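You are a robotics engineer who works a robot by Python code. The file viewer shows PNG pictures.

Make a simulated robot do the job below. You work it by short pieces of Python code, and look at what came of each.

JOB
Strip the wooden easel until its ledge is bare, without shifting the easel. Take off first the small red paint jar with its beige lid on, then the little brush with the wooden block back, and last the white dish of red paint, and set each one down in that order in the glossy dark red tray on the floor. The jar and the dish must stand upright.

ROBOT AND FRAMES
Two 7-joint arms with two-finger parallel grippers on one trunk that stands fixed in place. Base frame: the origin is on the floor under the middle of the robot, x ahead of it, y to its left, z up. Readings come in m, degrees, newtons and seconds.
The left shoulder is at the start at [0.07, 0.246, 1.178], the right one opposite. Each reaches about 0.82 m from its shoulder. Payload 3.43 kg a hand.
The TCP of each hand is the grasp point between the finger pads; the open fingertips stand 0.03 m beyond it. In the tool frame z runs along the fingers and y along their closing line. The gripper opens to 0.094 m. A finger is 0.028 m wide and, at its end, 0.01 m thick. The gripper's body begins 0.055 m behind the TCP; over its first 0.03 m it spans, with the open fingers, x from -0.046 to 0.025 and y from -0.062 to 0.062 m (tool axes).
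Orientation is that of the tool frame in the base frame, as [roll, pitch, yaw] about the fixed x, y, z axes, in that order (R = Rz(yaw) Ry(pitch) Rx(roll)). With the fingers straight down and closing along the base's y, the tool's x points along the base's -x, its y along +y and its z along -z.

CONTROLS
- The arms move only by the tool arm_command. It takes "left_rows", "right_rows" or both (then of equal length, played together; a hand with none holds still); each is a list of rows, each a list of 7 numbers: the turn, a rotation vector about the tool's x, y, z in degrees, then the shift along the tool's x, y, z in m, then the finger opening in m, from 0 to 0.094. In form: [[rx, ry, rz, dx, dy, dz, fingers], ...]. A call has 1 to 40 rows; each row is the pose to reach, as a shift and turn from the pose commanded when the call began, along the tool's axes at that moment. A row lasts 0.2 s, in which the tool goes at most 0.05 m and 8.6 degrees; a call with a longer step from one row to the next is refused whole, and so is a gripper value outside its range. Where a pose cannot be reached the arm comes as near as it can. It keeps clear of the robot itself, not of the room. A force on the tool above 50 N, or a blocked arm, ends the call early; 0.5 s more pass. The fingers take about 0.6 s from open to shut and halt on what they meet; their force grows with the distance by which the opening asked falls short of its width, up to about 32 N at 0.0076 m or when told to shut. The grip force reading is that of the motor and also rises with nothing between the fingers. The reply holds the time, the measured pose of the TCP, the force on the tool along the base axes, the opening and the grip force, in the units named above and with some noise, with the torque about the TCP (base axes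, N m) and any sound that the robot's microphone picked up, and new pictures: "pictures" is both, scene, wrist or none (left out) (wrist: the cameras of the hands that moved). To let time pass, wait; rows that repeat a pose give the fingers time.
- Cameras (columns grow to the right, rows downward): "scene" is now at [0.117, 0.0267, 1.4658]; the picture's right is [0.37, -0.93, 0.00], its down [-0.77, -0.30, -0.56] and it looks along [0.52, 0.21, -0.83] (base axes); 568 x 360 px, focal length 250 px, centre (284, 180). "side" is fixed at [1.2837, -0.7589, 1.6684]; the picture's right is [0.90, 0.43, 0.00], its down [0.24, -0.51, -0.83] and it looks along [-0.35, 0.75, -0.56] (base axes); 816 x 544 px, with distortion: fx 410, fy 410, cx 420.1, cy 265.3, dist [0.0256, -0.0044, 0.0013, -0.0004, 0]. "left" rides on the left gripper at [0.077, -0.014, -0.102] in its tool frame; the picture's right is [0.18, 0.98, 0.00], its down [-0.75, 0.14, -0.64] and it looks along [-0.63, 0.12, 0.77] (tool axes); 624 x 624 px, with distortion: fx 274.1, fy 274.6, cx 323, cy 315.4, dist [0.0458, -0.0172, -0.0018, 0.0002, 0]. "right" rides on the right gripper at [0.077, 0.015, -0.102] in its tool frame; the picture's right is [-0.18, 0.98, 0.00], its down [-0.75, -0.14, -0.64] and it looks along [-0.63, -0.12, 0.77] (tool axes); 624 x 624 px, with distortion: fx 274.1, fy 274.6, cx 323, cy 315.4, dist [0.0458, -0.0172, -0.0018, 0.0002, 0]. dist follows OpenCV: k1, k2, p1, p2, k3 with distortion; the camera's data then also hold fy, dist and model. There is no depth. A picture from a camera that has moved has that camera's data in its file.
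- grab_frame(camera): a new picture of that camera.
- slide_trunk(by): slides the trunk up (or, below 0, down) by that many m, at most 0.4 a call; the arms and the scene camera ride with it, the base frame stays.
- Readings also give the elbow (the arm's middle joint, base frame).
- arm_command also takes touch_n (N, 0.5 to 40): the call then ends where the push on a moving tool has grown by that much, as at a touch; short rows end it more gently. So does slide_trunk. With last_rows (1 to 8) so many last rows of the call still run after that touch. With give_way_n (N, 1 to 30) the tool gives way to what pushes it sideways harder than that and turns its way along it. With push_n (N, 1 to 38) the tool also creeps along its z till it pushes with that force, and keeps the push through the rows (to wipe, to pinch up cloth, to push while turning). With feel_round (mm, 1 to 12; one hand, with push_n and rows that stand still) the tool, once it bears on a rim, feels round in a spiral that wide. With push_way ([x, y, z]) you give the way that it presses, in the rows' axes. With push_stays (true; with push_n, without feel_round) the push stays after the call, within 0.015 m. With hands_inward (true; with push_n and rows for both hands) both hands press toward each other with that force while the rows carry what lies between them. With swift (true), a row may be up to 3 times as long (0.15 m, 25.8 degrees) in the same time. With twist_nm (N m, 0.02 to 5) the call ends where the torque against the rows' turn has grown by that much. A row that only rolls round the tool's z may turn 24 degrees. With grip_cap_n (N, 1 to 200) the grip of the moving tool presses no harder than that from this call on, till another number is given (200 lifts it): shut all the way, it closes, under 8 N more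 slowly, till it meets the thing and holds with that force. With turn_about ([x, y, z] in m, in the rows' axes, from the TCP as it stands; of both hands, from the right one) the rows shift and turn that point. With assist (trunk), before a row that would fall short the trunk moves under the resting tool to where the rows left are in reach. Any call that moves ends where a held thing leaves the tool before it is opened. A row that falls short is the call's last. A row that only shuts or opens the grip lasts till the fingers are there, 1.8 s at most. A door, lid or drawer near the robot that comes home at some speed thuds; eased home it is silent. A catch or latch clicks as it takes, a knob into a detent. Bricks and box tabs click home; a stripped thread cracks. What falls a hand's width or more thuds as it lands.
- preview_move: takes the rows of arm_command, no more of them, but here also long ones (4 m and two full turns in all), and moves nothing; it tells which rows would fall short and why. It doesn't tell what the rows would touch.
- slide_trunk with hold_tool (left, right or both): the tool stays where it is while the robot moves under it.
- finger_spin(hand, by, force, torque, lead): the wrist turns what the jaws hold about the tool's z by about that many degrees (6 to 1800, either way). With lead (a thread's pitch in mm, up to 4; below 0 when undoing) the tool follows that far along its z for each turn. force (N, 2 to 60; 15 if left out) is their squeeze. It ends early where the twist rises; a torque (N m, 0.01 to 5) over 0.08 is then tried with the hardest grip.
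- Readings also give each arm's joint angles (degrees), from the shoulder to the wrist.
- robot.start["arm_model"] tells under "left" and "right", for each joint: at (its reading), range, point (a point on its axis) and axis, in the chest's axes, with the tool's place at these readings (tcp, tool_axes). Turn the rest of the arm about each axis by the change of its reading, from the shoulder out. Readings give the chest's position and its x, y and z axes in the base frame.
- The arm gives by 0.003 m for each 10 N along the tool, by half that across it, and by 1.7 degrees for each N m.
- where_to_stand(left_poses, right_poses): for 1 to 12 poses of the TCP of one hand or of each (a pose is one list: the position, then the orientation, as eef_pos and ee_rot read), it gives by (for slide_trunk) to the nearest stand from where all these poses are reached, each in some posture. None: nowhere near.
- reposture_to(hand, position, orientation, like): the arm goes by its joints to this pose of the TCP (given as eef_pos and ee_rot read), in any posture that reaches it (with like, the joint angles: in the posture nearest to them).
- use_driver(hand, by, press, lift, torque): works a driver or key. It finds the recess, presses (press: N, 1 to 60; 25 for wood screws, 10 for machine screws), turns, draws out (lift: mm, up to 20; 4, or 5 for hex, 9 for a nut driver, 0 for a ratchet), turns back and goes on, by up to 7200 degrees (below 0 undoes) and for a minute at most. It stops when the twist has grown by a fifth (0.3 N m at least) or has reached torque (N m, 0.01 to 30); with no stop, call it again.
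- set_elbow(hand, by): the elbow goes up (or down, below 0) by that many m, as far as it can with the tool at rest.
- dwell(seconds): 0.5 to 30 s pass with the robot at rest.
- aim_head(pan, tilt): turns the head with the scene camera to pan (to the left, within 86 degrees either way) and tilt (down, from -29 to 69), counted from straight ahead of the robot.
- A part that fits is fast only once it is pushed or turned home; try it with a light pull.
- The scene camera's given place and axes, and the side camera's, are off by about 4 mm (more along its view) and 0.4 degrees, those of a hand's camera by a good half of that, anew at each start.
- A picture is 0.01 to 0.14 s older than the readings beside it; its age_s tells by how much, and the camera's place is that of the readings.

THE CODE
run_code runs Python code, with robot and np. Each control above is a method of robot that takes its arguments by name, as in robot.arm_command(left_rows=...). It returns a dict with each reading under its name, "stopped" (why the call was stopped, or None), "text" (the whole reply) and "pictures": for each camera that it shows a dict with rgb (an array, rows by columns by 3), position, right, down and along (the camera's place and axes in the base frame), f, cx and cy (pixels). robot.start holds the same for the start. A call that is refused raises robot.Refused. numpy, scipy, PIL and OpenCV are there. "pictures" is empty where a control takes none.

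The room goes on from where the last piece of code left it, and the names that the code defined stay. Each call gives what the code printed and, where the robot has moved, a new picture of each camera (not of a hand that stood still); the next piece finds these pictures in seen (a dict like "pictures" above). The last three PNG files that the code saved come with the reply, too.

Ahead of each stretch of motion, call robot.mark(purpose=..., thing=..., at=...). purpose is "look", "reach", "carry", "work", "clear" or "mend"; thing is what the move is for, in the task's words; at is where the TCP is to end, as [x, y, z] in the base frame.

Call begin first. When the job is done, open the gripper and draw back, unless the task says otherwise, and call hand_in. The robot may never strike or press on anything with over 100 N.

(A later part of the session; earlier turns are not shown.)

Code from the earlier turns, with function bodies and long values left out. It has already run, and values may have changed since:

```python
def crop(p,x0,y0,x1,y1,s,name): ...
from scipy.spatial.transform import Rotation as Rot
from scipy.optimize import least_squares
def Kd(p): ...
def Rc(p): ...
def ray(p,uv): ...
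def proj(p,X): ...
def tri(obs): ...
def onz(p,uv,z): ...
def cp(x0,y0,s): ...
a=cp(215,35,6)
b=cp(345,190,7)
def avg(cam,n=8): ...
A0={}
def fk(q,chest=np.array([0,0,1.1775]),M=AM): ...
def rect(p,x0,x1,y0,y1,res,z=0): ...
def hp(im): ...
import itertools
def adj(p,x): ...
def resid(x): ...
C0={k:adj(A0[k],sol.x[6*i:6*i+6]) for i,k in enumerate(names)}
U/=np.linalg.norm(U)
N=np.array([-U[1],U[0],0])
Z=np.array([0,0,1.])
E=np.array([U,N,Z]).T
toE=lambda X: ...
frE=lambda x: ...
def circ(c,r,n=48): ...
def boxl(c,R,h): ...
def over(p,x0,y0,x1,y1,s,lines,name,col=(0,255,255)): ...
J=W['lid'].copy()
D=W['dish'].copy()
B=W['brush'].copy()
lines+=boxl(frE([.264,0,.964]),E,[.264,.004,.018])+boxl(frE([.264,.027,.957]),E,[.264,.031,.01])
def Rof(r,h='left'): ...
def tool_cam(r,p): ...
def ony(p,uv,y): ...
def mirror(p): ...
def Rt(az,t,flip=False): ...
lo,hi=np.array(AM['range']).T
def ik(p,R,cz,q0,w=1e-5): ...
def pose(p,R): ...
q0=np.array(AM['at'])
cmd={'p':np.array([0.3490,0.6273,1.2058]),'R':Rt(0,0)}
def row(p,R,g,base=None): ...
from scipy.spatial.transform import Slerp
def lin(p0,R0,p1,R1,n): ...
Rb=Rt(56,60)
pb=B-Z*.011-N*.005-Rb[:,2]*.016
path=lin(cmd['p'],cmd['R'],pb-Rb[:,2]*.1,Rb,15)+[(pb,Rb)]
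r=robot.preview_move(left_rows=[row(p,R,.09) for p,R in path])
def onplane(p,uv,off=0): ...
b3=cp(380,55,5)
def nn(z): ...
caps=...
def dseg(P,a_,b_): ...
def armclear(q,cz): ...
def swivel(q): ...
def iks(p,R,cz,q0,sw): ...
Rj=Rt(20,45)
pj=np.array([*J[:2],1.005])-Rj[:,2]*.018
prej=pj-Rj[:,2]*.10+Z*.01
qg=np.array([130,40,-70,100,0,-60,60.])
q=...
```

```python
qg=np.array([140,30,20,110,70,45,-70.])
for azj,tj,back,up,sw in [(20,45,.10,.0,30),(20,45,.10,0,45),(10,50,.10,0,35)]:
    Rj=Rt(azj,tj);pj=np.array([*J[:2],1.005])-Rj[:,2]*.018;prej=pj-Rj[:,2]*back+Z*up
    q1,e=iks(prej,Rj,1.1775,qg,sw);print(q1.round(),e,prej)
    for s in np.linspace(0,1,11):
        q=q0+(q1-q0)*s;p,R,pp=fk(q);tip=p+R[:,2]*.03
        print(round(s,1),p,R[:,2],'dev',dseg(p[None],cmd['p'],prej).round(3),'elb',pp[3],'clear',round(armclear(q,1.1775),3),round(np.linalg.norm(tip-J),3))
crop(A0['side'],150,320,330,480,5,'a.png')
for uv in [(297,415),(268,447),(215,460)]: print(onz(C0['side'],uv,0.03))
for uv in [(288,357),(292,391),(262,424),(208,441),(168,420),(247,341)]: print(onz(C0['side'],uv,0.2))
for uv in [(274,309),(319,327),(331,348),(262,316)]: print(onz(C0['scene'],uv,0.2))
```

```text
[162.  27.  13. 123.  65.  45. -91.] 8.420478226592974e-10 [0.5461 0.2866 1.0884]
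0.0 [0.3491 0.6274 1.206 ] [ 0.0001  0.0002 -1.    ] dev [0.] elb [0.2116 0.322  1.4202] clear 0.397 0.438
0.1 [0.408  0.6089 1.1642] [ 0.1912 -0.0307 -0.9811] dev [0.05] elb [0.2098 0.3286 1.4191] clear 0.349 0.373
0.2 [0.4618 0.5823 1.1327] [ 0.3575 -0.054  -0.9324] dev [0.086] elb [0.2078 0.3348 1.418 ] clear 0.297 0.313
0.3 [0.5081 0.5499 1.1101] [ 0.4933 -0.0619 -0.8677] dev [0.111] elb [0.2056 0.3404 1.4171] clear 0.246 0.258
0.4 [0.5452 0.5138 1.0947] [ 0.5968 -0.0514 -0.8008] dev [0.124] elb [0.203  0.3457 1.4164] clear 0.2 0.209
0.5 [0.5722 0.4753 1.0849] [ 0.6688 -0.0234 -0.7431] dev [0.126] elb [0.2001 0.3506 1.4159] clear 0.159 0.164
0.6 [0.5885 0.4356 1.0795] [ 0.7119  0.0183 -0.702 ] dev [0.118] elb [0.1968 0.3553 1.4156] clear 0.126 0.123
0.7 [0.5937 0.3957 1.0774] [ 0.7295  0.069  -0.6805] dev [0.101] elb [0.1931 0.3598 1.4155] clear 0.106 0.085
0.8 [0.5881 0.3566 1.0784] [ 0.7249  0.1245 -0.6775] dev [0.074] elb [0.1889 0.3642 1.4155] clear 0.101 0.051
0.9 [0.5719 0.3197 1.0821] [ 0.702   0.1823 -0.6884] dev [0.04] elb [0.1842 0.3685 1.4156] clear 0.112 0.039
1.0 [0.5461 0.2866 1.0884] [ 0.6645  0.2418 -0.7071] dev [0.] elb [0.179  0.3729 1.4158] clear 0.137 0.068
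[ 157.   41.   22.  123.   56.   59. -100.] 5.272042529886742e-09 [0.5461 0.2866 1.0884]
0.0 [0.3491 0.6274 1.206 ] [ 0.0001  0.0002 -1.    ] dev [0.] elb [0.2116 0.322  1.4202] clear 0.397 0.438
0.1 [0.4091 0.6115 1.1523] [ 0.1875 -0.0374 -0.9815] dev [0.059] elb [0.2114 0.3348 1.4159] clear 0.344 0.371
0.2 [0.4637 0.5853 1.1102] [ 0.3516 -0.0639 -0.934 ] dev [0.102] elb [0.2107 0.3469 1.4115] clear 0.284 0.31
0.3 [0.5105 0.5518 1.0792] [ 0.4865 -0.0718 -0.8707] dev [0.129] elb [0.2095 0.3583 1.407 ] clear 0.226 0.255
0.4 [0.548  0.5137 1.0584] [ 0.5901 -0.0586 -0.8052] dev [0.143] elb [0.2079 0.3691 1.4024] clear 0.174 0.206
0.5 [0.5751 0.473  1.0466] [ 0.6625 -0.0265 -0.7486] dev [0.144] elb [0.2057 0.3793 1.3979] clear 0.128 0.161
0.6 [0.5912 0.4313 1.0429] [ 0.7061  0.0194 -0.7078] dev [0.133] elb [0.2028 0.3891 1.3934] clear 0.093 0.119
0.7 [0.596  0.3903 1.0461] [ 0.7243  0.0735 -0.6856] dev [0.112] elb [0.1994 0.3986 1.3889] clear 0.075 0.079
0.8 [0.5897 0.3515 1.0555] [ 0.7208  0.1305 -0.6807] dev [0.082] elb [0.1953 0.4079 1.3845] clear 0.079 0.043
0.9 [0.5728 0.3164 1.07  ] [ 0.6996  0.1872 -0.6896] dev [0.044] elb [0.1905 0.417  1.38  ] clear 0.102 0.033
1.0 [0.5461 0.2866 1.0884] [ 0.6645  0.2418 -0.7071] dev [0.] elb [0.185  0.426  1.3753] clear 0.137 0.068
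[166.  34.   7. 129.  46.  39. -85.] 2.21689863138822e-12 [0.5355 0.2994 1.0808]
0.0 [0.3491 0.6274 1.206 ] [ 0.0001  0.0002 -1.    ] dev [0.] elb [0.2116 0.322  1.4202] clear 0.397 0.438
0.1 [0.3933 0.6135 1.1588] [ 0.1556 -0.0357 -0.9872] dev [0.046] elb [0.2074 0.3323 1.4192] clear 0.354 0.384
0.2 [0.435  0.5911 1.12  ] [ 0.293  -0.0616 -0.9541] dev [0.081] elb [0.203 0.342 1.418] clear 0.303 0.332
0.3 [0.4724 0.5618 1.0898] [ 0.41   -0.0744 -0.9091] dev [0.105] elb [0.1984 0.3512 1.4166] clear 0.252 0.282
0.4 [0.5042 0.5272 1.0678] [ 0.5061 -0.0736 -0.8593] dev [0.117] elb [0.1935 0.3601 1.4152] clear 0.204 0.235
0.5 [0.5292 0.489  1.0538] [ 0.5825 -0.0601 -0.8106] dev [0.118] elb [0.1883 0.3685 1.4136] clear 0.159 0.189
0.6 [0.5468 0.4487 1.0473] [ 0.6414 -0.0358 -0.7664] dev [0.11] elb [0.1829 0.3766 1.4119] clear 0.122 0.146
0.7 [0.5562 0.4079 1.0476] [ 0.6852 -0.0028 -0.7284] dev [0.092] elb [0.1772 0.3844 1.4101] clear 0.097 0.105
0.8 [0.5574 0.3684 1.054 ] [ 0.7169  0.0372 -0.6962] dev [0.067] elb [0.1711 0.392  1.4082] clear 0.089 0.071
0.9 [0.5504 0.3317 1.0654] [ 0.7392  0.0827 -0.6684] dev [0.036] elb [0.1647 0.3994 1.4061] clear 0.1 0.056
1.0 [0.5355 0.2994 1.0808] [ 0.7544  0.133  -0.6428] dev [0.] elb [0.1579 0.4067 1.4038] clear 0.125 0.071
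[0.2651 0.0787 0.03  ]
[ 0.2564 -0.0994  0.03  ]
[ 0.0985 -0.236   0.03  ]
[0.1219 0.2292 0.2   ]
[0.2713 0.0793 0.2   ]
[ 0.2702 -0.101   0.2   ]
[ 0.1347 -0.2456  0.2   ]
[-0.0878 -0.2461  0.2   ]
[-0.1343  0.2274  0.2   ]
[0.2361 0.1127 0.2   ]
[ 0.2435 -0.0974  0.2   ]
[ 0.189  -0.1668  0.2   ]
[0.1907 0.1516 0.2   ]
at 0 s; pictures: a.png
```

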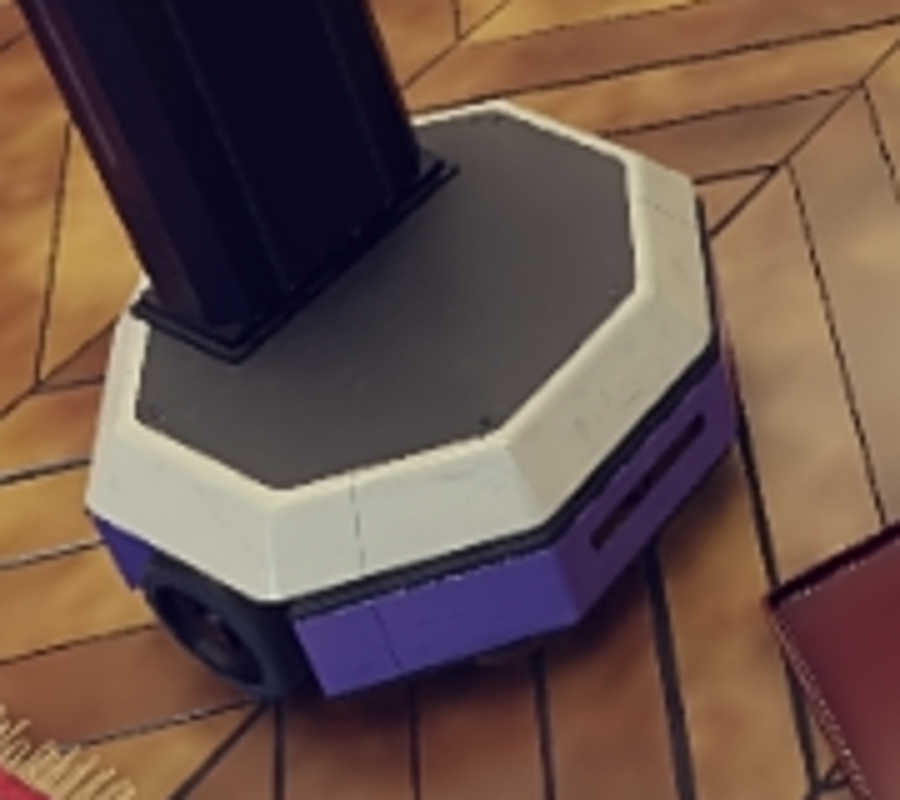

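```python
def grid(xs,ys,zs): return np.array(list(itertools.product(xs,ys,zs)))
def gpts(g):
    h=g/2
    return np.vstack([grid([-.014,0,.014],[-h-.01,-h,h,h+.01],[.03,.02,.01]),grid([-.014,0,.014],[-h-.018,-h,h,h+.018],np.linspace(-.055,.006,6)),
      grid([-.025,0,.025],np.linspace(-.065,.065,9),[-.055,-.08,-.105]),grid([-.046],[-.02,0,.02],[-.055,-.08,-.105]),grid([.06,.095],[-.035,-.014,.01],[-.088,-.125])])
def dcyl(P,c,r,z0,z1):
    dr=np.linalg.norm(P[:,:2]-np.array(c)[:2],axis=1)-r;dz=np.maximum(P[:,2]-z1,z0-P[:,2])
    return np.where((dr<0)&(dz<0),np.maximum(dr,dz),np.hypot(np.maximum(dr,0),np.maximum(dz,0)))
def dbox(P,lo_,hi_):
    Q=toE(P);d=np.maximum(np.array(lo_)-Q,Q-np.array(hi_));return np.linalg.norm(np.maximum(d,0),axis=1)+np.minimum(d.max(1),0)
def dlegs(P):
    Q=toE(P);z=Q[:,2];dn=np.maximum((.058+.2*(z-.96))-Q[:,1],Q[:,1]-(.083+.2*(z-.96)));o=[]
    for uc in [.127+.18*(z-.97),.262+0*z,.399-.18*(z-.97)]:
        du=np.abs(Q[:,0]-uc)-.023;o.append(np.hypot(np.maximum(du,0),np.maximum(dn,0))+np.minimum(np.maximum(du,dn),0))
    return np.min(o,0)
def gclear(p,R,g):
    P=p+gpts(g)@R.T
    return dict(jar=dcyl(P,J,.025,.967,1.041).min().round(3),ledge=min(dbox(P,[0,-.004,.945],[.528,.058,.967]).min(),dbox(P,[0,-.004,.945],[.528,.004,.983]).min()).round(3),legs=dlegs(P).min().round(3),brush=dbox(P,[.214,.004,.967],[.255,.065,1.015]).min().round(3),dish=dcyl(P,D,.045,.982,1.0).min().round(3),zmin=P[:,2].min().round(3))
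fmt=lambda d:' '.join(f'{k}={float(v):.3f}' for k,v in d.items())
Rj=Rt(20,45);pj=np.array([*J[:2],1.005])-Rj[:,2]*.018
print(fmt(gclear(pj,Rj,.08)))
for prej,sw in [(np.array([.54,.31,1.145]),45),(np.array([.54,.31,1.145]),55)]:
    q1,e=iks(prej,Rj,1.1775,qg,sw);print(q1.round(),e,prej)
    for s in np.linspace(0,1,11):
        q=q0+(q1-q0)*s;p,R,pp=fk(q)
        print(round(s,1),p,'dev',dseg(p[None],cmd['p'],prej).round(3),fmt(gclear(p,R,.094)))
```

```text
jar=0.015 ledge=0.004 legs=0.047 brush=0.086 dish=0.152 zmin=0.987
[ 168.   41.   17.  121.   67.   58. -113.] 4.00183715174414e-10 [0.54  0.31  1.145]
0.0 [0.3491 0.6274 1.206 ] dev [0.] jar=0.366 ledge=0.352 legs=0.417 brush=0.519 dish=0.594 zmin=1.176
0.1 [0.4105 0.6127 1.1607] dev [0.059] jar=0.300 ledge=0.283 legs=0.346 brush=0.449 dish=0.527 zmin=1.127
0.2 [0.4673 0.5891 1.1296] dev [0.101] jar=0.239 ledge=0.225 legs=0.279 brush=0.383 dish=0.462 zmin=1.094
0.3 [0.5162 0.5598 1.1105] dev [0.129] jar=0.187 ledge=0.176 legs=0.217 brush=0.323 dish=0.404 zmin=1.075
0.4 [0.5551 0.527  1.1011] dev [0.144] jar=0.142 ledge=0.140 legs=0.163 brush=0.271 dish=0.352 zmin=1.066
0.5 [0.5827 0.4919 1.0987] dev [0.147] jar=0.101 ledge=0.123 legs=0.117 brush=0.228 dish=0.309 zmin=1.065
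0.6 [0.5982 0.4552 1.1015] dev [0.138] jar=0.068 ledge=0.118 legs=0.081 brush=0.194 dish=0.273 zmin=1.068
0.7 [0.6016 0.4176 1.1081] dev [0.118] jar=0.048 ledge=0.117 legs=0.059 brush=0.171 dish=0.246 zmin=1.074
0.8 [0.5927 0.3798 1.1179] dev [0.087] jar=0.051 ledge=0.115 legs=0.060 brush=0.163 dish=0.231 zmin=1.084
0.9 [0.572  0.3433 1.1304] dev [0.047] jar=0.061 ledge=0.119 legs=0.089 brush=0.168 dish=0.233 zmin=1.098
1.0 [0.54  0.31  1.145] dev [0.] jar=0.088 ledge=0.134 legs=0.134 brush=0.189 dish=0.249 zmin=1.114
[ 163.   50.   25.  121.   60.   68. -117.] 3.188666071408721e-09 [0.54  0.31  1.145]
0.0 [0.3491 0.6274 1.206 ] dev [0.] jar=0.366 ledge=0.352 legs=0.417 brush=0.519 dish=0.594 zmin=1.176
0.1 [0.4118 0.6136 1.1518] dev [0.066] jar=0.297 ledge=0.278 legs=0.344 brush=0.446 dish=0.524 zmin=1.118
0.2 [0.4697 0.5891 1.1125] dev [0.114] jar=0.234 ledge=0.214 legs=0.275 brush=0.378 dish=0.457 zmin=1.077
0.3 [0.5195 0.5576 1.087 ] dev [0.144] jar=0.178 ledge=0.159 legs=0.210 brush=0.314 dish=0.395 zmin=1.051
0.4 [0.5591 0.522  1.0735] dev [0.16] jar=0.130 ledge=0.116 legs=0.153 brush=0.258 dish=0.340 zmin=1.039
0.5 [0.5871 0.4843 1.0699] dev [0.161] jar=0.088 ledge=0.096 legs=0.105 brush=0.211 dish=0.293 zmin=1.036
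0.6 [0.6026 0.4458 1.0744] dev [0.149] jar=0.048 ledge=0.089 legs=0.068 brush=0.174 dish=0.255 zmin=1.041
0.7 [0.6055 0.4077 1.0855] dev [0.126] jar=0.023 ledge=0.093 legs=0.047 brush=0.153 dish=0.229 zmin=1.052
0.8 [0.5956 0.3714 1.1018] dev [0.092] jar=0.033 ledge=0.097 legs=0.054 brush=0.150 dish=0.218 zmin=1.069
0.9 [0.5735 0.3383 1.1222] dev [0.049] jar=0.053 ledge=0.110 legs=0.088 brush=0.161 dish=0.225 zmin=1.090
1.0 [0.54  0.31  1.145] dev [0.] jar=0.088 ledge=0.134 legs=0.134 brush=0.189 dish=0.249 zmin=1.114
at 0 s; pictures: none, as the robot has not moved
```

```python
out=[]
for x,y,z,az,t,sw in itertools.product([.52,.55],[.33,.37,.41],[1.11,1.14],[0,15],[38,45],[35,45]):
    p1=np.array([x,y,z]);R1=Rt(az,t);q1,e=iks(p1,R1,1.1775,np.array([160,40,15,120,65,55,-105.]),sw)
    if e>1e-4 or q1[0]>164: continue
    L=[fk(q0+(q1-q0)*s) for s in np.linspace(0,1,15)];PP=np.array([l[0] for l in L])
    cl=min(min(v for k,v in gclear(l[0],l[1],.094).items() if k!='zmin') for l in L)
    out.append((round(cl,3),x,y,z,az,t,sw,round(dseg(PP,cmd['p'],p1).max(),3),round(z-PP[:,2].min(),3),q1.round().tolist()))
for o in sorted(out,reverse=True)[:30]: print([float(v) for v in o[:-1]],o[-1])
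```

```text
at 0 s; pictures: none, as the robot has not moved
```

```python
out=[]
for x,y,z,az,t,sw in itertools.product([.53,.56],[.33,.38,.43],[1.11,1.14],[0,20],[38,45],[35,50]):
    p1=np.array([x,y,z]);R1=Rt(az,t);q1,e=iks(p1,R1,1.1775,np.array([160,40,15,120,65,55,-105.]),sw)
    if e>1e-3 or q1[0]>166: continue
    L=[fk(q0+(q1-q0)*s) for s in np.linspace(0,1,15)];PP=np.array([l[0] for l in L])
    cl=min(min(v for k,v in gclear(l[0],l[1],.094).items() if k!='zmin') for l in L)
    out.append((round(cl,3),x,y,z,az,t,sw,round(dseg(PP,cmd['p'],p1).max(),3),round(z-PP[:,2].min(),3),q1.round().tolist()))
for o in sorted(out,reverse=True)[:30]: print([float(v) for v in o[:-1]],o[-1])
# Cartesian alternative
for azj,tj in [(20,45),(10,40),(0,45),(20,35),(20,55),(10,60)]:
    R1=Rt(azj,tj);p1=np.array([*J[:2],1.005])-R1[:,2]*.018
    path=lin(cmd['p'],cmd['R'],p1-R1[:,2]*.09,R1,10)+[(p1,R1),(p1+Z*.04,R1)]+lin(p1+Z*.04,R1,frE([.2,-.15,1.04]),Rt(10,tj),5)+lin(frE([.2,-.15,1.04]),Rt(10,tj),frE([.28,-.25,.78]),Rt(0,tj),6)
    print(azj,tj,robot.preview_move(left_rows=[row(p,R,.09) for p,R in path])['text'])
```

```text
[0.042, 0.56, 0.33, 1.14, 20.0, 38.0, 50.0, 0.149, 0.036] [162.0, 45.0, 21.0, 112.0, 76.0, 62.0, -127.0]
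[0.039, 0.56, 0.33, 1.14, 20.0, 45.0, 50.0, 0.143, 0.054] [164.0, 46.0, 19.0, 117.0, 64.0, 60.0, -117.0]
[0.038, 0.56, 0.33, 1.11, 20.0, 38.0, 35.0, 0.13, 0.001] [164.0, 33.0, 11.0, 114.0, 85.0, 46.0, -119.0]
[0.036, 0.56, 0.38, 1.11, 20.0, 38.0, 50.0, 0.126, 0.017] [164.0, 47.0, 12.0, 112.0, 75.0, 55.0, -129.0]
[0.032, 0.56, 0.33, 1.11, 20.0, 45.0, 35.0, 0.119, 0.014] [165.0, 33.0, 10.0, 119.0, 69.0, 44.0, -104.0]
[0.026, 0.56, 0.33, 1.11, 0.0, 38.0, 50.0, 0.134, 0.015] [165.0, 47.0, 12.0, 114.0, 88.0, 43.0, -146.0]
[0.021, 0.56, 0.33, 1.11, 20.0, 38.0, 50.0, 0.142, 0.032] [159.0, 45.0, 20.0, 114.0, 71.0, 60.0, -122.0]
[0.007, 0.56, 0.33, 1.11, 20.0, 45.0, 50.0, 0.137, 0.049] [160.0, 46.0, 19.0, 119.0, 59.0, 58.0, -112.0]
20 45 left hand would fall short: row 13 (row 13: the arm would meet the robot's body; short by 0.03 m and 1.0 degrees; another posture of the arm reaches the last pose; with assist the robot looks for a place from which the rows are in reach)
10 40 left hand would fall short: row 14 (row 14: the arm would meet the robot's body; short by 0.025 m and 0.0 degrees; another posture of the arm reaches the last pose; with assist the robot looks for a place from which the rows are in reach)
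0 45 every row is in reach
20 35 left hand would fall short: row 10 (row 10: the arm would meet the robot's body; short by 0.02 m and 2.0 degrees; another posture of the arm reaches the last pose; with assist the robot looks for a place from which the rows are in reach)
20 55 left hand would fall short: row 9, 10, 11, 12, 13, 14, 15, 16, 17, 18, 19, 20, 21, 22, 23 (row 9: the arm would meet the robot's body; short by 0.032 m and 4.0 degrees; another posture of the arm reaches the last pose; with assist the robot looks for a place from which the rows are in reach)
10 60 left hand would fall short: row 9, 10, 11, 12, 13, 14, 15, 16, 17, 18, 19, 20, 21, 22, 23 (row 9: the arm would meet the robot's body; short by 0.017 m and 2.0 degrees; another posture of the arm reaches the last pose; with assist the robot looks for a place from which the rows are in reach)
at 0 s; pictures: scene, side
```

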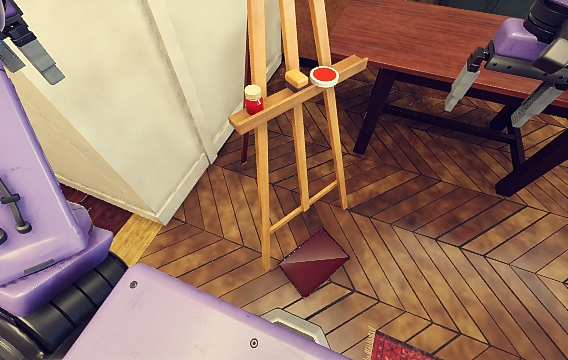

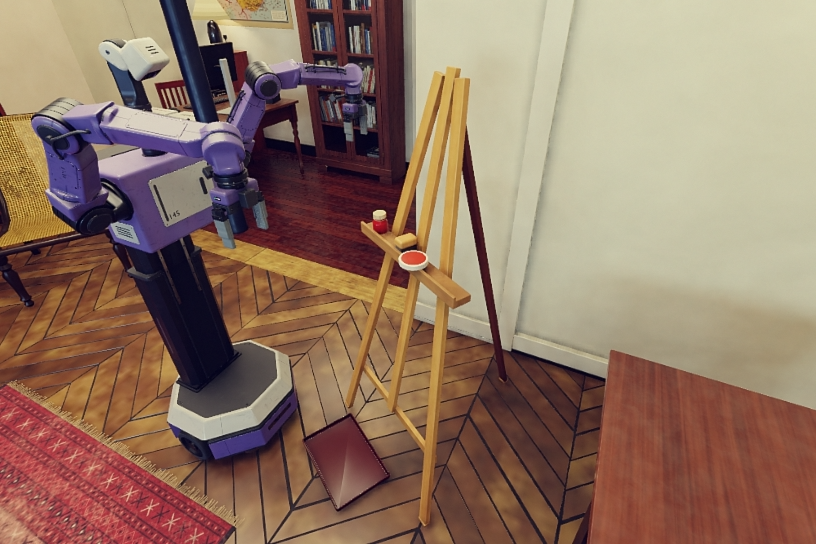

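```python
out=[]
for x,y,z,az,t,sw in itertools.product([.47,.50,.53],[.27,.32],[1.10,1.13],[20,35],[35,45],[40,55,70]):
    p1=np.array([x,y,z]);R1=Rt(az,t);q1,e=iks(p1,R1,1.1775,np.array([160,40,15,120,65,55,-105.]),sw)
    if e>1e-3 or q1[0]>166: continue
    L=[fk(q0+(q1-q0)*s) for s in np.linspace(0,1,15)];PP=np.array([l[0] for l in L])
    cl=min(min(v for k,v in gclear(l[0],l[1],.094).items() if k!='zmin') for l in L)
    out.append((round(cl,3),x,y,z,az,t,sw,round(dseg(PP,cmd['p'],p1).max(),3),round(z-PP[:,2].min(),3),q1.round().tolist()))
for o in [o for o in sorted(out,reverse=True) if o[-2]<.048][:30]: print([float(v) for v in o[:-1]],o[-1])
```

```text
[0.052, 0.53, 0.32, 1.13, 35.0, 35.0, 40.0, 0.162, 0.01] [164.0, 36.0, 19.0, 115.0, 80.0, 67.0, -113.0]
[0.041, 0.53, 0.32, 1.13, 35.0, 45.0, 40.0, 0.151, 0.033] [164.0, 36.0, 19.0, 121.0, 64.0, 68.0, -100.0]
[0.04, 0.5, 0.27, 1.13, 35.0, 35.0, 40.0, 0.183, 0.022] [164.0, 35.0, 26.0, 121.0, 78.0, 73.0, -106.0]
[0.037, 0.53, 0.27, 1.13, 20.0, 35.0, 40.0, 0.166, 0.015] [164.0, 35.0, 22.0, 118.0, 84.0, 60.0, -119.0]
[0.03, 0.53, 0.32, 1.13, 20.0, 35.0, 55.0, 0.163, 0.046] [164.0, 50.0, 23.0, 118.0, 72.0, 69.0, -128.0]
[0.029, 0.53, 0.27, 1.13, 20.0, 45.0, 40.0, 0.153, 0.04] [165.0, 36.0, 21.0, 124.0, 66.0, 59.0, -104.0]
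[0.026, 0.53, 0.32, 1.1, 20.0, 35.0, 40.0, 0.142, 0.006] [166.0, 37.0, 12.0, 119.0, 82.0, 52.0, -119.0]
[0.026, 0.53, 0.27, 1.13, 35.0, 45.0, 40.0, 0.171, 0.041] [158.0, 33.0, 29.0, 120.0, 63.0, 75.0, -97.0]
[0.025, 0.5, 0.27, 1.13, 35.0, 45.0, 40.0, 0.176, 0.045] [163.0, 35.0, 27.0, 127.0, 63.0, 77.0, -96.0]
[0.023, 0.53, 0.32, 1.1, 35.0, 35.0, 40.0, 0.154, 0.01] [161.0, 36.0, 18.0, 117.0, 76.0, 65.0, -107.0]
[0.021, 0.53, 0.27, 1.13, 35.0, 35.0, 40.0, 0.179, 0.018] [159.0, 33.0, 28.0, 115.0, 78.0, 73.0, -108.0]
[0.02, 0.53, 0.27, 1.1, 20.0, 35.0, 40.0, 0.158, 0.014] [161.0, 35.0, 21.0, 120.0, 79.0, 57.0, -113.0]
[0.018, 0.53, 0.27, 1.1, 35.0, 35.0, 40.0, 0.171, 0.017] [156.0, 33.0, 27.0, 116.0, 75.0, 70.0, -103.0]
[0.016, 0.5, 0.27, 1.1, 35.0, 35.0, 40.0, 0.175, 0.02] [161.0, 35.0, 25.0, 123.0, 74.0, 71.0, -101.0]
[0.016, 0.47, 0.27, 1.1, 35.0, 35.0, 40.0, 0.179, 0.022] [166.0, 36.0, 23.0, 129.0, 74.0, 72.0, -99.0]
[0.009, 0.53, 0.32, 1.1, 35.0, 45.0, 40.0, 0.145, 0.03] [161.0, 36.0, 18.0, 122.0, 60.0, 67.0, -94.0]
[0.002, 0.53, 0.32, 1.1, 20.0, 35.0, 55.0, 0.155, 0.042] [160.0, 51.0, 22.0, 119.0, 68.0, 66.0, -123.0]
[-0.0, 0.47, 0.27, 1.1, 35.0, 45.0, 40.0, 0.173, 0.044] [164.0, 36.0, 25.0, 134.0, 58.0, 77.0, -89.0]
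[-0.001, 0.53, 0.27, 1.1, 35.0, 45.0, 40.0, 0.164, 0.037] [155.0, 33.0, 28.0, 122.0, 59.0, 74.0, -92.0]
[-0.001, 0.53, 0.27, 1.1, 20.0, 45.0, 40.0, 0.148, 0.038] [161.0, 36.0, 21.0, 126.0, 60.0, 58.0, -97.0]
[-0.003, 0.5, 0.27, 1.1, 35.0, 45.0, 40.0, 0.169, 0.041] [159.0, 35.0, 26.0, 128.0, 59.0, 75.0, -90.0]
at 0 s; pictures: none, as the robot has not moved
```

```python
def smooth(wps,v=.045,w=7.5,blend=.04,base=None,ramp=3):
    base=base or cmd
    Ps=[base['p']]+[np.array(p,float) for p,_ in wps];Rs=[base['R']]+[R for _,R in wps]
    rv=[Rot.from_matrix(base['R'].T@R).as_rotvec() for R in Rs]
    X=np.hstack([Ps,rv]);pl=[X[0]]
    for i in range(1,len(X)-1):
        f0=min(.5,blend/max(np.linalg.norm(Ps[i]-Ps[i-1]),1e-6));f1=min(.5,blend/max(np.linalg.norm(Ps[i]-Ps[i+1]),1e-6))
        a_=X[i]+(X[i-1]-X[i])*f0;b_=X[i]+(X[i+1]-X[i])*f1
        pl+=[(1-s)**2*a_+2*s*(1-s)*X[i]+s*s*b_ for s in np.linspace(0,1,15)]
    pl=np.array(pl+[X[-1]]);d=np.diff(pl,axis=0)
    c_=np.r_[0,np.cumsum(np.maximum(np.linalg.norm(d[:,:3],axis=1)/v,np.degrees(np.linalg.norm(d[:,3:],axis=1))/w)+1e-9)]
    n=1
    while True:
        k=np.arange(n);sp=np.minimum(1,np.minimum(k+1,n-k)/ramp)
        if sp.sum()>=c_[-1]:break
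        n+=1
    s=np.cumsum(sp)/sp.sum()*c_[-1]
    Y=np.stack([np.interp(s,c_,pl[:,j]) for j in range(6)],1)
    return [(y[:3],base['R']@Rot.from_rotvec(y[3:]).as_matrix()) for y in Y]
cmd['p']=np.array([0.3487,0.6274,1.2058]);cmd['g']=.094
LOG=[]
def show(r):
    print('stopped:',r['stopped']);print(r['text'])
def rows_of(path,g=None):
    g=cmd['g'] if g is None else g
    return [row(p,R,g) for p,R in path]
def go(path,g=None,check=True,**kw):
    global last
    rows=rows_of(path,g)
    if check:
        t=robot.preview_move(left_rows=rows)['text']
        if 'every row' not in t: print('NOT MOVED:',t);raise RuntimeError(t)
    r=robot.arm_command(left_rows=rows,pictures='both',**kw);LOG.append(r);last=r
    if g is not None: cmd['g']=g
    if r['stopped'] is None: cmd['p'],cmd['R']=path[-1][0].copy(),path[-1][1].copy()
    else: cmd['p']=np.array(r['left_eef_pos']);cmd['R']=min(path,key=lambda w_:np.linalg.norm(w_[0]-cmd['p']))[1].copy()
    show(r);print('cmd',cmd['p'],'err',np.array(r['left_eef_pos'])-cmd['p'],np.degrees(Rot.from_matrix(Rof(r)@cmd['R'].T).as_rotvec()));return r
Rj=Rt(0,45);pj=np.array([*J[:2],1.006])-Rj[:,2]*.018;prej=pj-Rj[:,2]*.085
print(fmt(gclear(pj,Rj,.08)))
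path=smooth([(pj-Rj[:,2]*.135+np.array([0,.04,0]),Rt(0,42)),(prej,Rj)])
for p,R in path: print(p,fmt(gclear(p,R,.08)))
assert min(gclear(p,R,.08)['jar'] for p,R in path)>.02
robot.mark(purpose='reach',thing='small red paint jar',at=pj.tolist())
r=go(path,g=.08)
```

```text
jar=0.015 ledge=0.005 legs=0.037 brush=0.095 dish=0.161 zmin=0.988
[0.3561 0.6154 1.2018] jar=0.356 ledge=0.342 legs=0.407 brush=0.509 dish=0.584 zmin=1.171
[0.3709 0.5914 1.1937] jar=0.327 ledge=0.316 legs=0.379 brush=0.480 dish=0.555 zmin=1.162
[0.393  0.5554 1.1816] jar=0.284 ledge=0.277 legs=0.338 brush=0.438 dish=0.512 zmin=1.149
[0.4152 0.5194 1.1694] jar=0.241 ledge=0.238 legs=0.298 brush=0.397 dish=0.469 zmin=1.137
[0.4374 0.4833 1.1573] jar=0.200 ledge=0.201 legs=0.259 brush=0.357 dish=0.426 zmin=1.124
[0.4596 0.4473 1.1452] jar=0.160 ledge=0.167 legs=0.223 brush=0.317 dish=0.385 zmin=1.112
[0.4817 0.4113 1.1331] jar=0.124 ledge=0.134 legs=0.190 brush=0.277 dish=0.344 zmin=1.100
[0.504  0.3755 1.1206] jar=0.093 ledge=0.109 legs=0.162 brush=0.238 dish=0.305 zmin=1.088
[0.5274 0.3429 1.1028] jar=0.065 ledge=0.090 legs=0.138 brush=0.199 dish=0.265 zmin=1.071
[0.5436 0.3243 1.0869] jar=0.048 ledge=0.077 legs=0.117 brush=0.173 dish=0.239 zmin=1.056
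[0.5517 0.3151 1.0788] jar=0.042 ledge=0.071 legs=0.105 brush=0.161 dish=0.226 zmin=1.048
stopped: None
clock: 2.9
left_eef_pos: [0.5515, 0.3169, 1.0779]
left_ee_rot: [179.8, 44.8, 179.9]
left_wrist_force: [0.0, 0.4, -0.9]
left_moment: [-0.01, 0.01, -0.02]
left_finger_gap: 0.0801
left_grasp_force: 0.0
left_joint angles: [159.5, -11.6, -17.6, 121.9, 111.6, -24.8, -97.4]
left_elbow: [0.1967, 0.1977, 1.4377]
right_eef_pos: [0.5478, -0.1643, 1.2067]
right_ee_rot: [180.0, 0.1, -179.9]
right_wrist_force: [-0.3, 0.9, -0.5]
right_moment: [0.01, 0.0, 0.02]
right_finger_gap: 0.0941
right_grasp_force: 0.1
right_joint angles: [152.4, 6.3, 21.6, 75.2, 14.2, -97.1, 48.7]
right_elbow: [0.2313, -0.2683, 1.4228]
left joints allow a turn about the tool's z of: [20.0, -340.0]
trunk travel left (down, up): [-0.758, 0.082]
chest position: [-0.0012, -0.0001, 1.178]
chest axes: [[1.0, 0.0001, 0.0001], [-0.0001, 1.0, -0.0002], [-0.0001, 0.0002, 1.0]]
head pan, tilt: [21.6, 55.8]
cmd [0.5517 0.3151 1.0788] err [-0.0002  0.0018 -0.0009] [0.1418 0.1999 0.0412]
at 3 s; pictures: scene, left, side
```

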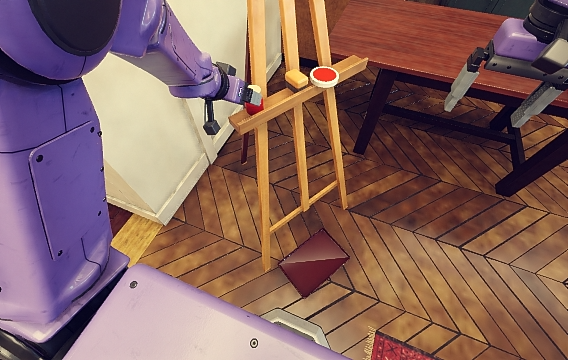

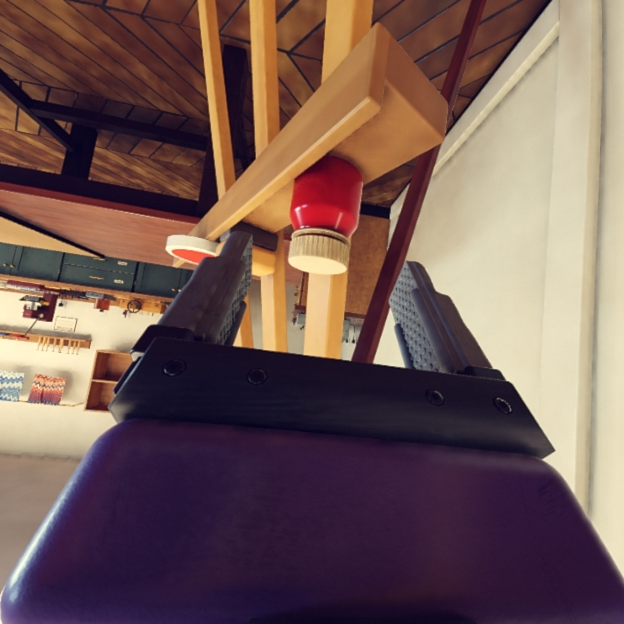

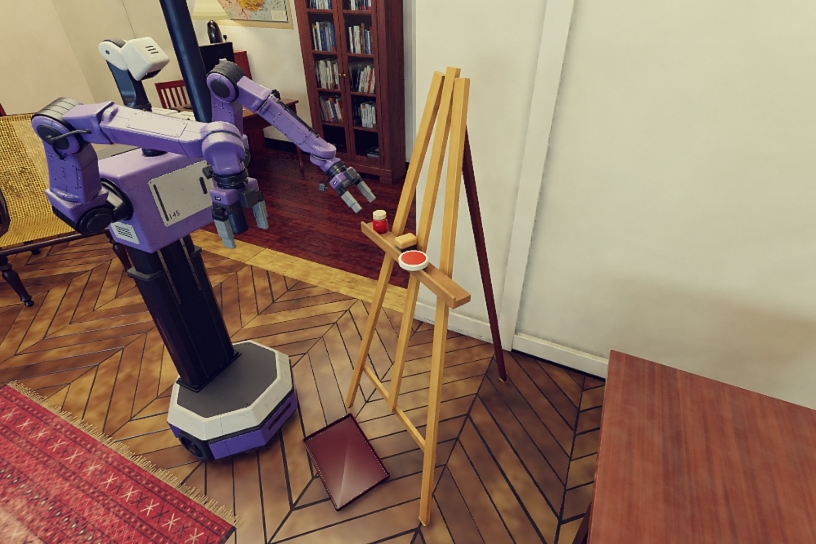

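```python
A1,_=avg('left',4);r1=last
print(A1['position'],Rof(r1).T@(A1['position']-np.array(r1['left_eef_pos'])))
over(A1,150,10,460,310,4,lines,'a.png')
crop(A1,155,215,285,290,8,'b.png')
def jarpath(az_end,pl):
    up=pj+Z*.045
    b0={'p':pj,'R':Rj}
    return smooth([(pj,Rj)])+smooth([(up,Rj),(up-N*.13+U*.06,Rt(0,45)),(pl,Rt(az_end,45))],base=b0)
for az_end in [-20,0,15]:
    path=jarpath(az_end,frE([.29,-.25,.80]))
    print(az_end,len(path),robot.preview_move(left_rows=rows_of(path))['text'])
    q=np.array(r1['left_joint angles'])
    for p,R in path:
        q,e=ik(p,R,1.178,q);print(q.round(),round(e,4),round(swivel(q)))
```

```text
[0.4234 0.3037 1.0962] [ 0.078  -0.0131 -0.1033]
-20 18 left hand would fall short: row 10, 11, 12, 13, 14, 15, 16, 17, 18 (row 10: the arm would meet the robot's body; short by 0.021 m and 1.0 degrees; another posture of the arm reaches the last pose; with assist the robot looks for a place from which the rows are in reach)
[ 157.  -12.  -18.  120.  115.  -25. -100.] 0.0 -17
[ 151.  -12.  -18.  116.  120.  -26. -102.] 0.0 -19
[ 145.  -12.  -18.  111.  123.  -26. -104.] 0.0 -20
[ 142.  -11.  -18.  109.  124.  -26. -104.] 0.0 -20
[ 145.  -11.  -18.  109.  119.  -24. -101.] 0.0 -19
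[149. -11. -16. 109. 110. -22. -93.] 0.0 -18
[152. -15. -12. 111. 110. -19. -90.] 0.0 -19
[154. -19.  -7. 112. 111. -15. -88.] 0.0 -20
[154. -23.  -2. 111. 113. -12. -86.] 0.0 -21
[ 150.  -23.    2.  109.  135.   -9. -110.] 0.0 -19
[ 144.  -23.    4.  105.  161.  -10. -137.] 0.0 -16
[ 137.  -23.    4.   99.  164.  -10. -141.] 0.0076 -14
[ 130.  -23.    4.   93.  164.  -11. -144.] 0.0149 -12
[ 123.  -23.    4.   85.  164.  -10. -147.] 0.0204 -9
[ 114.  -23.    4.   77.  164.   -9. -150.] 0.0241 -6
[ 105.  -23.    4.   66.  164.   -7. -155.] 0.0257 -3
[  98.  -23.    3.   58.  164.   -4. -159.] 0.0256 0
[  94.  -23.    3.   53.  164.   -3. -161.] 0.0251 2
0 18 left hand would fall short: row 10, 11, 12, 13, 14, 15, 16, 17, 18 (row 10: the arm would meet the robot's body; short by 0.031 m and 0.0 degrees; another posture of the arm reaches the last pose; with assist the robot looks for a place from which the rows are in reach)
[ 157.  -12.  -18.  120.  115.  -25. -100.] 0.0 -17
[ 151.  -12.  -18.  116.  120.  -26. -102.] 0.0 -19
[ 145.  -12.  -18.  111.  123.  -26. -104.] 0.0 -20
[ 142.  -11.  -18.  109.  124.  -26. -104.] 0.0 -20
[ 145.  -11.  -18.  109.  119.  -24. -101.] 0.0 -19
[149. -11. -16. 109. 110. -22. -93.] 0.0 -18
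[152. -15. -12. 111. 110. -19. -90.] 0.0 -19
[154. -19.  -7. 112. 111. -15. -88.] 0.0 -20
[154. -23.  -2. 111. 113. -11. -86.] 0.0 -21
[ 150.  -23.    3.  108.  145.   -6. -119.] 0.0 -18
[ 144.  -23.    4.  103.  164.   -5. -138.] 0.011 -16
[ 137.  -23.    4.   97.  164.   -4. -139.] 0.0261 -14
[ 130.  -23.    4.   90.  164.   -3. -140.] 0.0402 -12
[ 123.  -23.    3.   82.  164.   -2. -141.] 0.053 -10
[113. -23.  13.  75.  66.  25. -61.] 0.0 4
[103. -23.  15.  63.  69.  29. -71.] 0.0 10
[ 95. -23.  16.  54.  71.  32. -79.] 0.0 16
[ 90. -23.  18.  48.  71.  34. -84.] 0.0 19
15 18 left hand would fall short: row 10, 11, 12, 13, 14, 15, 16, 17, 18 (row 10: the arm would meet the robot's body; short by 0.031 m and 1.0 degrees; another posture of the arm reaches the last pose; with assist the robot looks for a place from which the rows are in reach)
[ 157.  -12.  -18.  120.  115.  -25. -100.] 0.0 -17
[ 151.  -12.  -18.  116.  120.  -26. -102.] 0.0 -19
[ 145.  -12.  -18.  111.  123.  -26. -104.] 0.0 -20
[ 142.  -11.  -18.  109.  124.  -26. -104.] 0.0 -20
[ 145.  -11.  -18.  109.  119.  -24. -101.] 0.0 -19
[149. -11. -16. 109. 110. -22. -93.] 0.0 -18
[152. -15. -12. 111. 110. -19. -90.] 0.0 -19
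[154. -19.  -7. 112. 111. -15. -88.] 0.0 -20
[154. -23.  -2. 111. 112. -11. -86.] 0.0 -21
[ 150.  -23.    3.  108.  160.   -4. -133.] 0.0 -18
[ 144.  -23.    4.  102.  164.   -2. -137.] 0.0199 -16
[ 137.  -23.    4.   96.  164.   -0. -137.] 0.0395 -14
[129. -23.  12.  90.  75.  23. -58.] 0.0 -5
[120. -23.  14.  81.  77.  30. -65.] 0.0 1
[110. -23.  16.  70.  77.  37. -72.] 0.0 8
[ 98. -23.  20.  56.  75.  45. -80.] 0.0 18
[ 88. -23.  24.  43.  70.  50. -88.] 0.0 27
[ 81. -23.  30.  33.  65.  54. -94.] 0.0 37
at 3 s; pictures: scene, side, a.png, b.png
```

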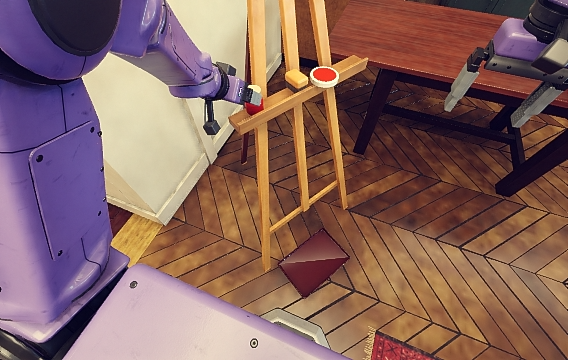

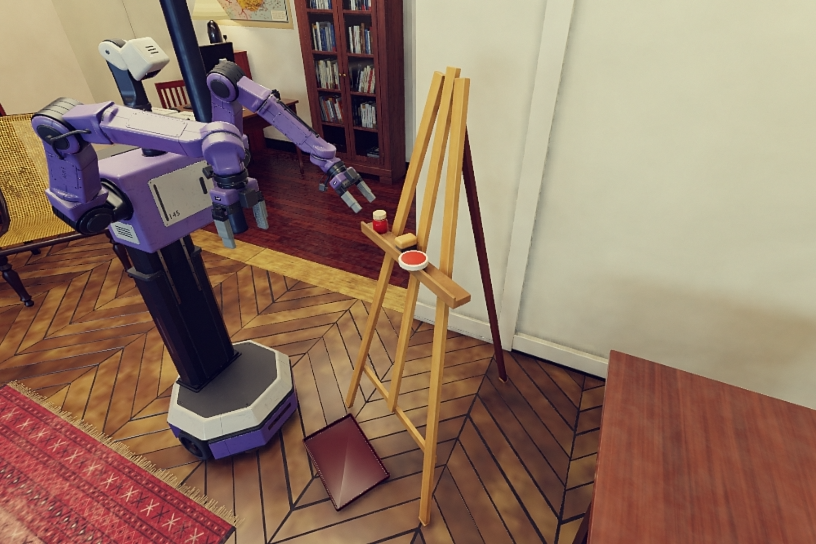

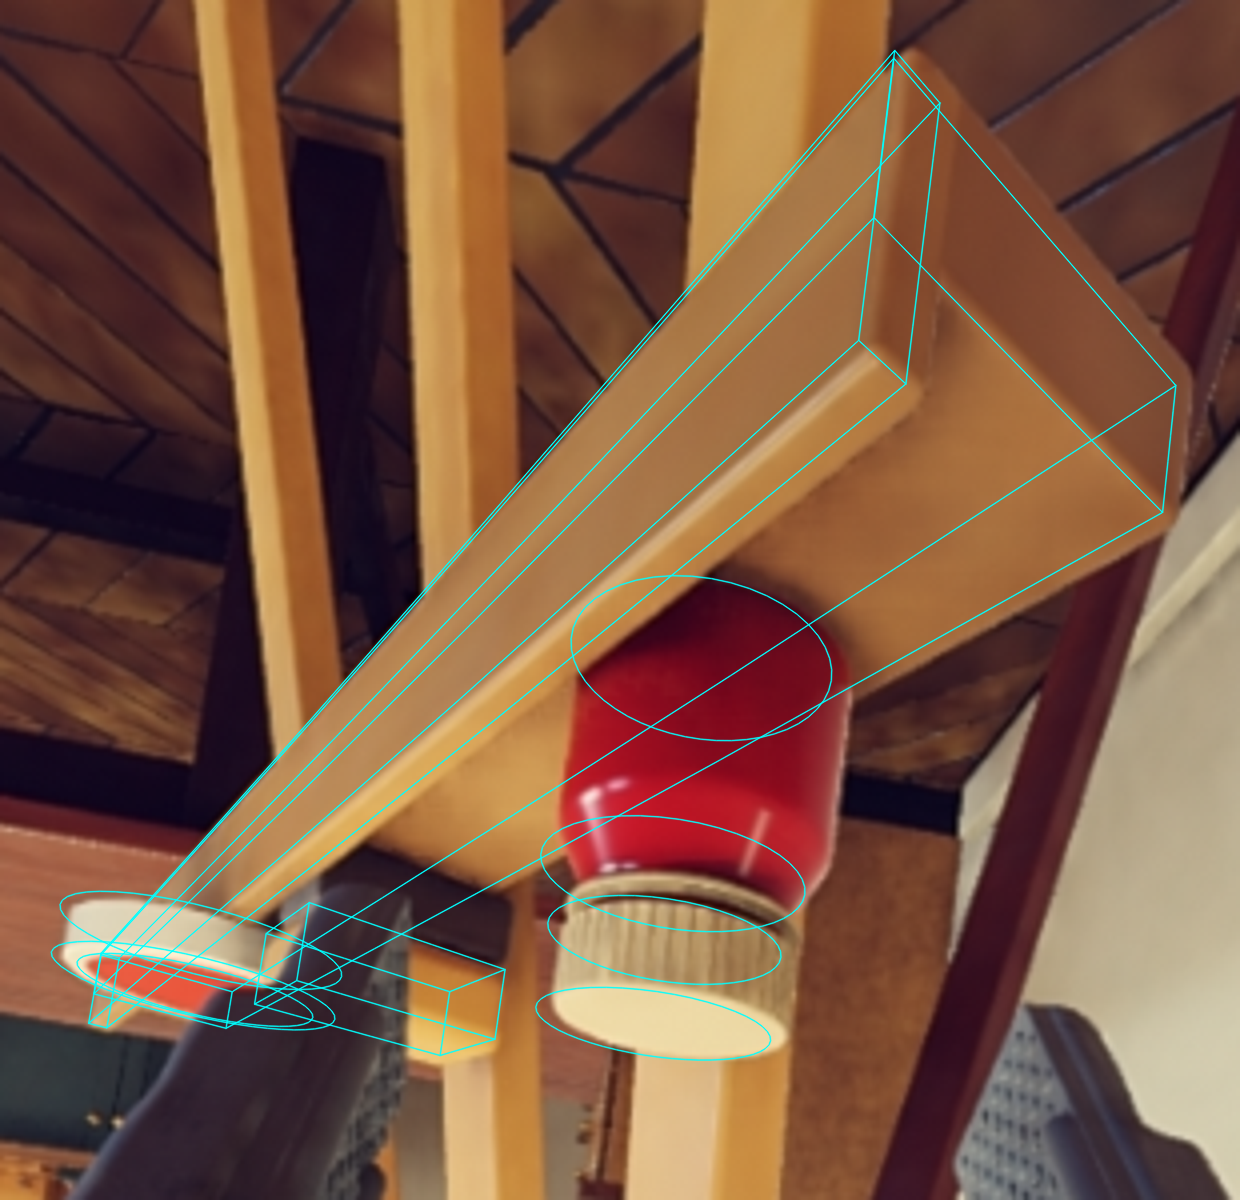

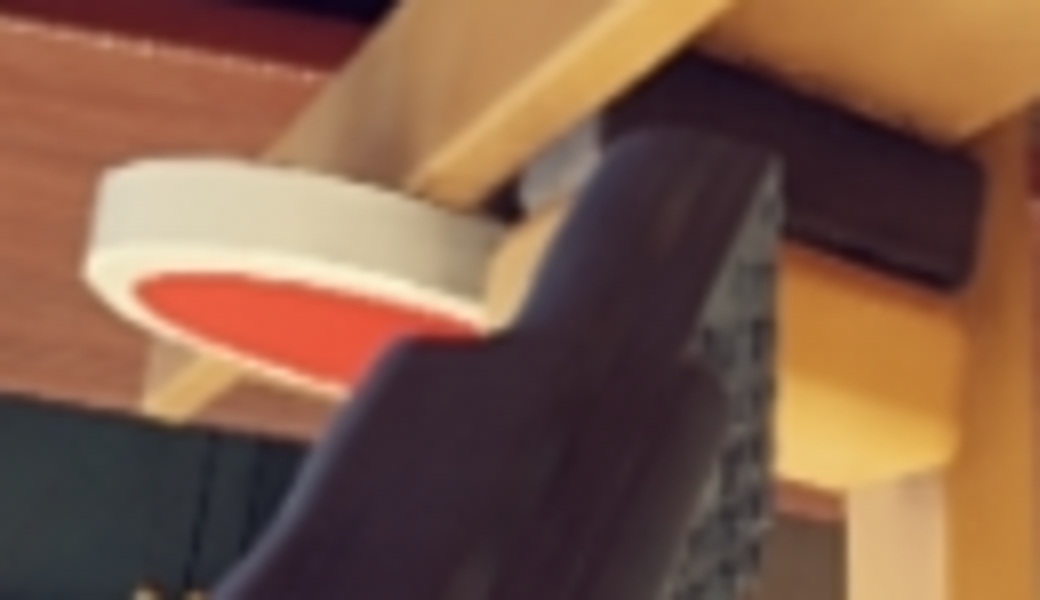

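```python
crop(A1,225,220,275,300,12,'a.png');crop(A1,375,250,425,330,12,'b.png')
q=np.array(r1['left_joint angles'])
up=pj+Z*.04
for wd in [up+np.array([-.05,-.05,.01])]:
    path=smooth([(pj,Rj)])+smooth([(up,Rj),(wd,Rj)],base={'p':pj,'R':Rj})
    print(robot.preview_move(left_rows=rows_of(path))['text'])
    for p,R in path: q,e=ik(p,R,1.178,q)
    print(q)
    jb=Rj.T@(np.array([*J[:2],.967])-pj)
    for tgt,az,sw in [(frE([.22,-.25,1.0]),0,55),(frE([.29,-.25,.80]),0,55),(frE([.25,-.25,.9]),0,55)]:
        q1,e=iks(tgt,Rt(az,45),1.178,np.array([100,0,30,80,60,50,-90.]),sw);print(q1.round(),e)
        for s in np.linspace(0,1,9):
            p,R,pp=fk(q+(q1-q)*s);print(round(s,2),'jar bottom',toE(p+R@jb),'tilt',np.degrees(np.arccos(min(1,(R@Rj.T)[2,2]))).round(),fmt(gclear(p,R,.05)),pp[3])
```

```text
every row is in reach
[158.6103 -18.0008 -11.4489 121.4609 118.9806 -22.3101 -96.9569]
[ 113.   11.   57.   93.   43.   67. -101.] 8.506814965825577e-10
0.0 jar bottom [ 0.0596 -0.0367  1.0165] tilt 0.0 jar=0.019 ledge=0.054 legs=0.097 brush=0.142 dish=0.203 zmin=1.037 [0.198  0.1623 1.4251]
0.12 jar bottom [ 0.0712 -0.0781  0.9599] tilt 8.0 jar=0.044 ledge=0.037 legs=0.108 brush=0.141 dish=0.195 zmin=0.979 [0.2241 0.1755 1.4141]
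0.25 jar bottom [ 0.084  -0.1201  0.9189] tilt 14.0 jar=0.081 ledge=0.075 legs=0.138 brush=0.144 dish=0.198 zmin=0.936 [0.2485 0.1889 1.4001]
0.38 jar bottom [ 0.1009 -0.1609  0.8928] tilt 17.0 jar=0.119 ledge=0.112 legs=0.175 brush=0.163 dish=0.203 zmin=0.909 [0.2707 0.2025 1.3836]
0.5 jar bottom [ 0.123  -0.1983  0.8811] tilt 17.0 jar=0.159 ledge=0.147 legs=0.211 brush=0.185 dish=0.210 zmin=0.897 [0.2906 0.2163 1.3649]
0.62 jar bottom [ 0.1497 -0.229   0.883 ] tilt 14.0 jar=0.194 ledge=0.179 legs=0.244 brush=0.205 dish=0.214 zmin=0.899 [0.3078 0.2305 1.3444]
0.75 jar bottom [ 0.1788 -0.2493  0.8969] tilt 10.0 jar=0.219 ledge=0.201 legs=0.269 brush=0.218 dish=0.212 zmin=0.914 [0.3223 0.2451 1.3223]
0.88 jar bottom [ 0.2072 -0.2552  0.9199] tilt 5.0 jar=0.231 ledge=0.212 legs=0.276 brush=0.221 dish=0.202 zmin=0.938 [0.3339 0.2601 1.2991]
1.0 jar bottom [ 0.231  -0.2436  0.9478] tilt 0.0 jar=0.228 ledge=0.200 legs=0.268 brush=0.208 dish=0.183 zmin=0.968 [0.3424 0.2757 1.2751]
[ 82. -10.  48.  48.  42.  48. -97.] 9.36900112632897e-11
0.0 jar bottom [ 0.0596 -0.0367  1.0165] tilt 0.0 jar=0.019 ledge=0.054 legs=0.097 brush=0.142 dish=0.203 zmin=1.037 [0.198  0.1623 1.4251]
0.12 jar bottom [ 0.1027 -0.0735  0.9592] tilt 8.0 jar=0.044 ledge=0.036 legs=0.101 brush=0.110 dish=0.167 zmin=0.977 [0.2381 0.1635 1.4003]
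0.25 jar bottom [ 0.1439 -0.1183  0.9073] tilt 12.0 jar=0.083 ledge=0.076 legs=0.138 brush=0.103 dish=0.144 zmin=0.924 [0.2731 0.1647 1.3693]
0.38 jar bottom [ 0.1831 -0.1675  0.864 ] tilt 13.0 jar=0.136 ledge=0.115 legs=0.180 brush=0.134 dish=0.155 zmin=0.880 [0.3023 0.166  1.3333]
0.5 jar bottom [ 0.2201 -0.2152  0.8312] tilt 12.0 jar=0.188 ledge=0.161 legs=0.218 brush=0.170 dish=0.168 zmin=0.848 [0.3249 0.1673 1.2934]
0.62 jar bottom [ 0.2537 -0.2533  0.8082] tilt 9.0 jar=0.233 ledge=0.198 legs=0.252 brush=0.209 dish=0.190 zmin=0.826 [0.3407 0.1687 1.2507]
0.75 jar bottom [ 0.2818 -0.2737  0.7911] tilt 5.0 jar=0.266 ledge=0.221 legs=0.268 brush=0.234 dish=0.208 zmin=0.810 [0.3494 0.1704 1.2064]
0.88 jar bottom [ 0.2998 -0.2708  0.7734] tilt 2.0 jar=0.279 ledge=0.226 legs=0.262 brush=0.241 dish=0.216 zmin=0.793 [0.3509 0.1723 1.1617]
1.0 jar bottom [ 0.301  -0.2436  0.7478] tilt 0.0 jar=0.271 ledge=0.219 legs=0.228 brush=0.236 dish=0.219 zmin=0.768 [0.3454 0.1745 1.1175]
[100.   3.  53.  78.  38.  60. -95.] 1.0177311621580618e-13
0.0 jar bottom [ 0.0596 -0.0367  1.0165] tilt 0.0 jar=0.019 ledge=0.054 legs=0.097 brush=0.142 dish=0.203 zmin=1.037 [0.198  0.1623 1.4251]
0.12 jar bottom [ 0.0794 -0.0757  0.9566] tilt 9.0 jar=0.043 ledge=0.035 legs=0.104 brush=0.132 dish=0.187 zmin=0.975 [0.2303 0.1709 1.4085]
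0.25 jar bottom [ 0.0995 -0.1168  0.9088] tilt 14.0 jar=0.076 ledge=0.073 legs=0.134 brush=0.130 dish=0.183 zmin=0.926 [0.2598 0.1795 1.3878]
0.38 jar bottom [ 0.1226 -0.1583  0.8734] tilt 16.0 jar=0.119 ledge=0.107 legs=0.170 brush=0.153 dish=0.189 zmin=0.889 [0.2862 0.1882 1.3635]
0.5 jar bottom [ 0.1495 -0.1978  0.8503] tilt 16.0 jar=0.163 ledge=0.146 legs=0.207 brush=0.174 dish=0.200 zmin=0.866 [0.3089 0.1971 1.3363]
0.62 jar bottom [ 0.1794 -0.2309  0.8389] tilt 14.0 jar=0.201 ledge=0.179 legs=0.240 brush=0.195 dish=0.206 zmin=0.855 [0.3277 0.2062 1.3066]
0.75 jar bottom [ 0.2102 -0.2527  0.8374] tilt 10.0 jar=0.230 ledge=0.201 legs=0.258 brush=0.212 dish=0.211 zmin=0.855 [0.3424 0.2157 1.275 ]
0.88 jar bottom [ 0.2389 -0.258   0.8421] tilt 5.0 jar=0.245 ledge=0.208 legs=0.262 brush=0.218 dish=0.209 zmin=0.861 [0.3529 0.2256 1.2421]
1.0 jar bottom [ 0.261  -0.2436  0.8478] tilt 0.0 jar=0.240 ledge=0.200 legs=0.248 brush=0.209 dish=0.195 zmin=0.868 [0.359  0.2359 1.2084]
at 3 s; pictures: scene, side, a.png, b.png
```

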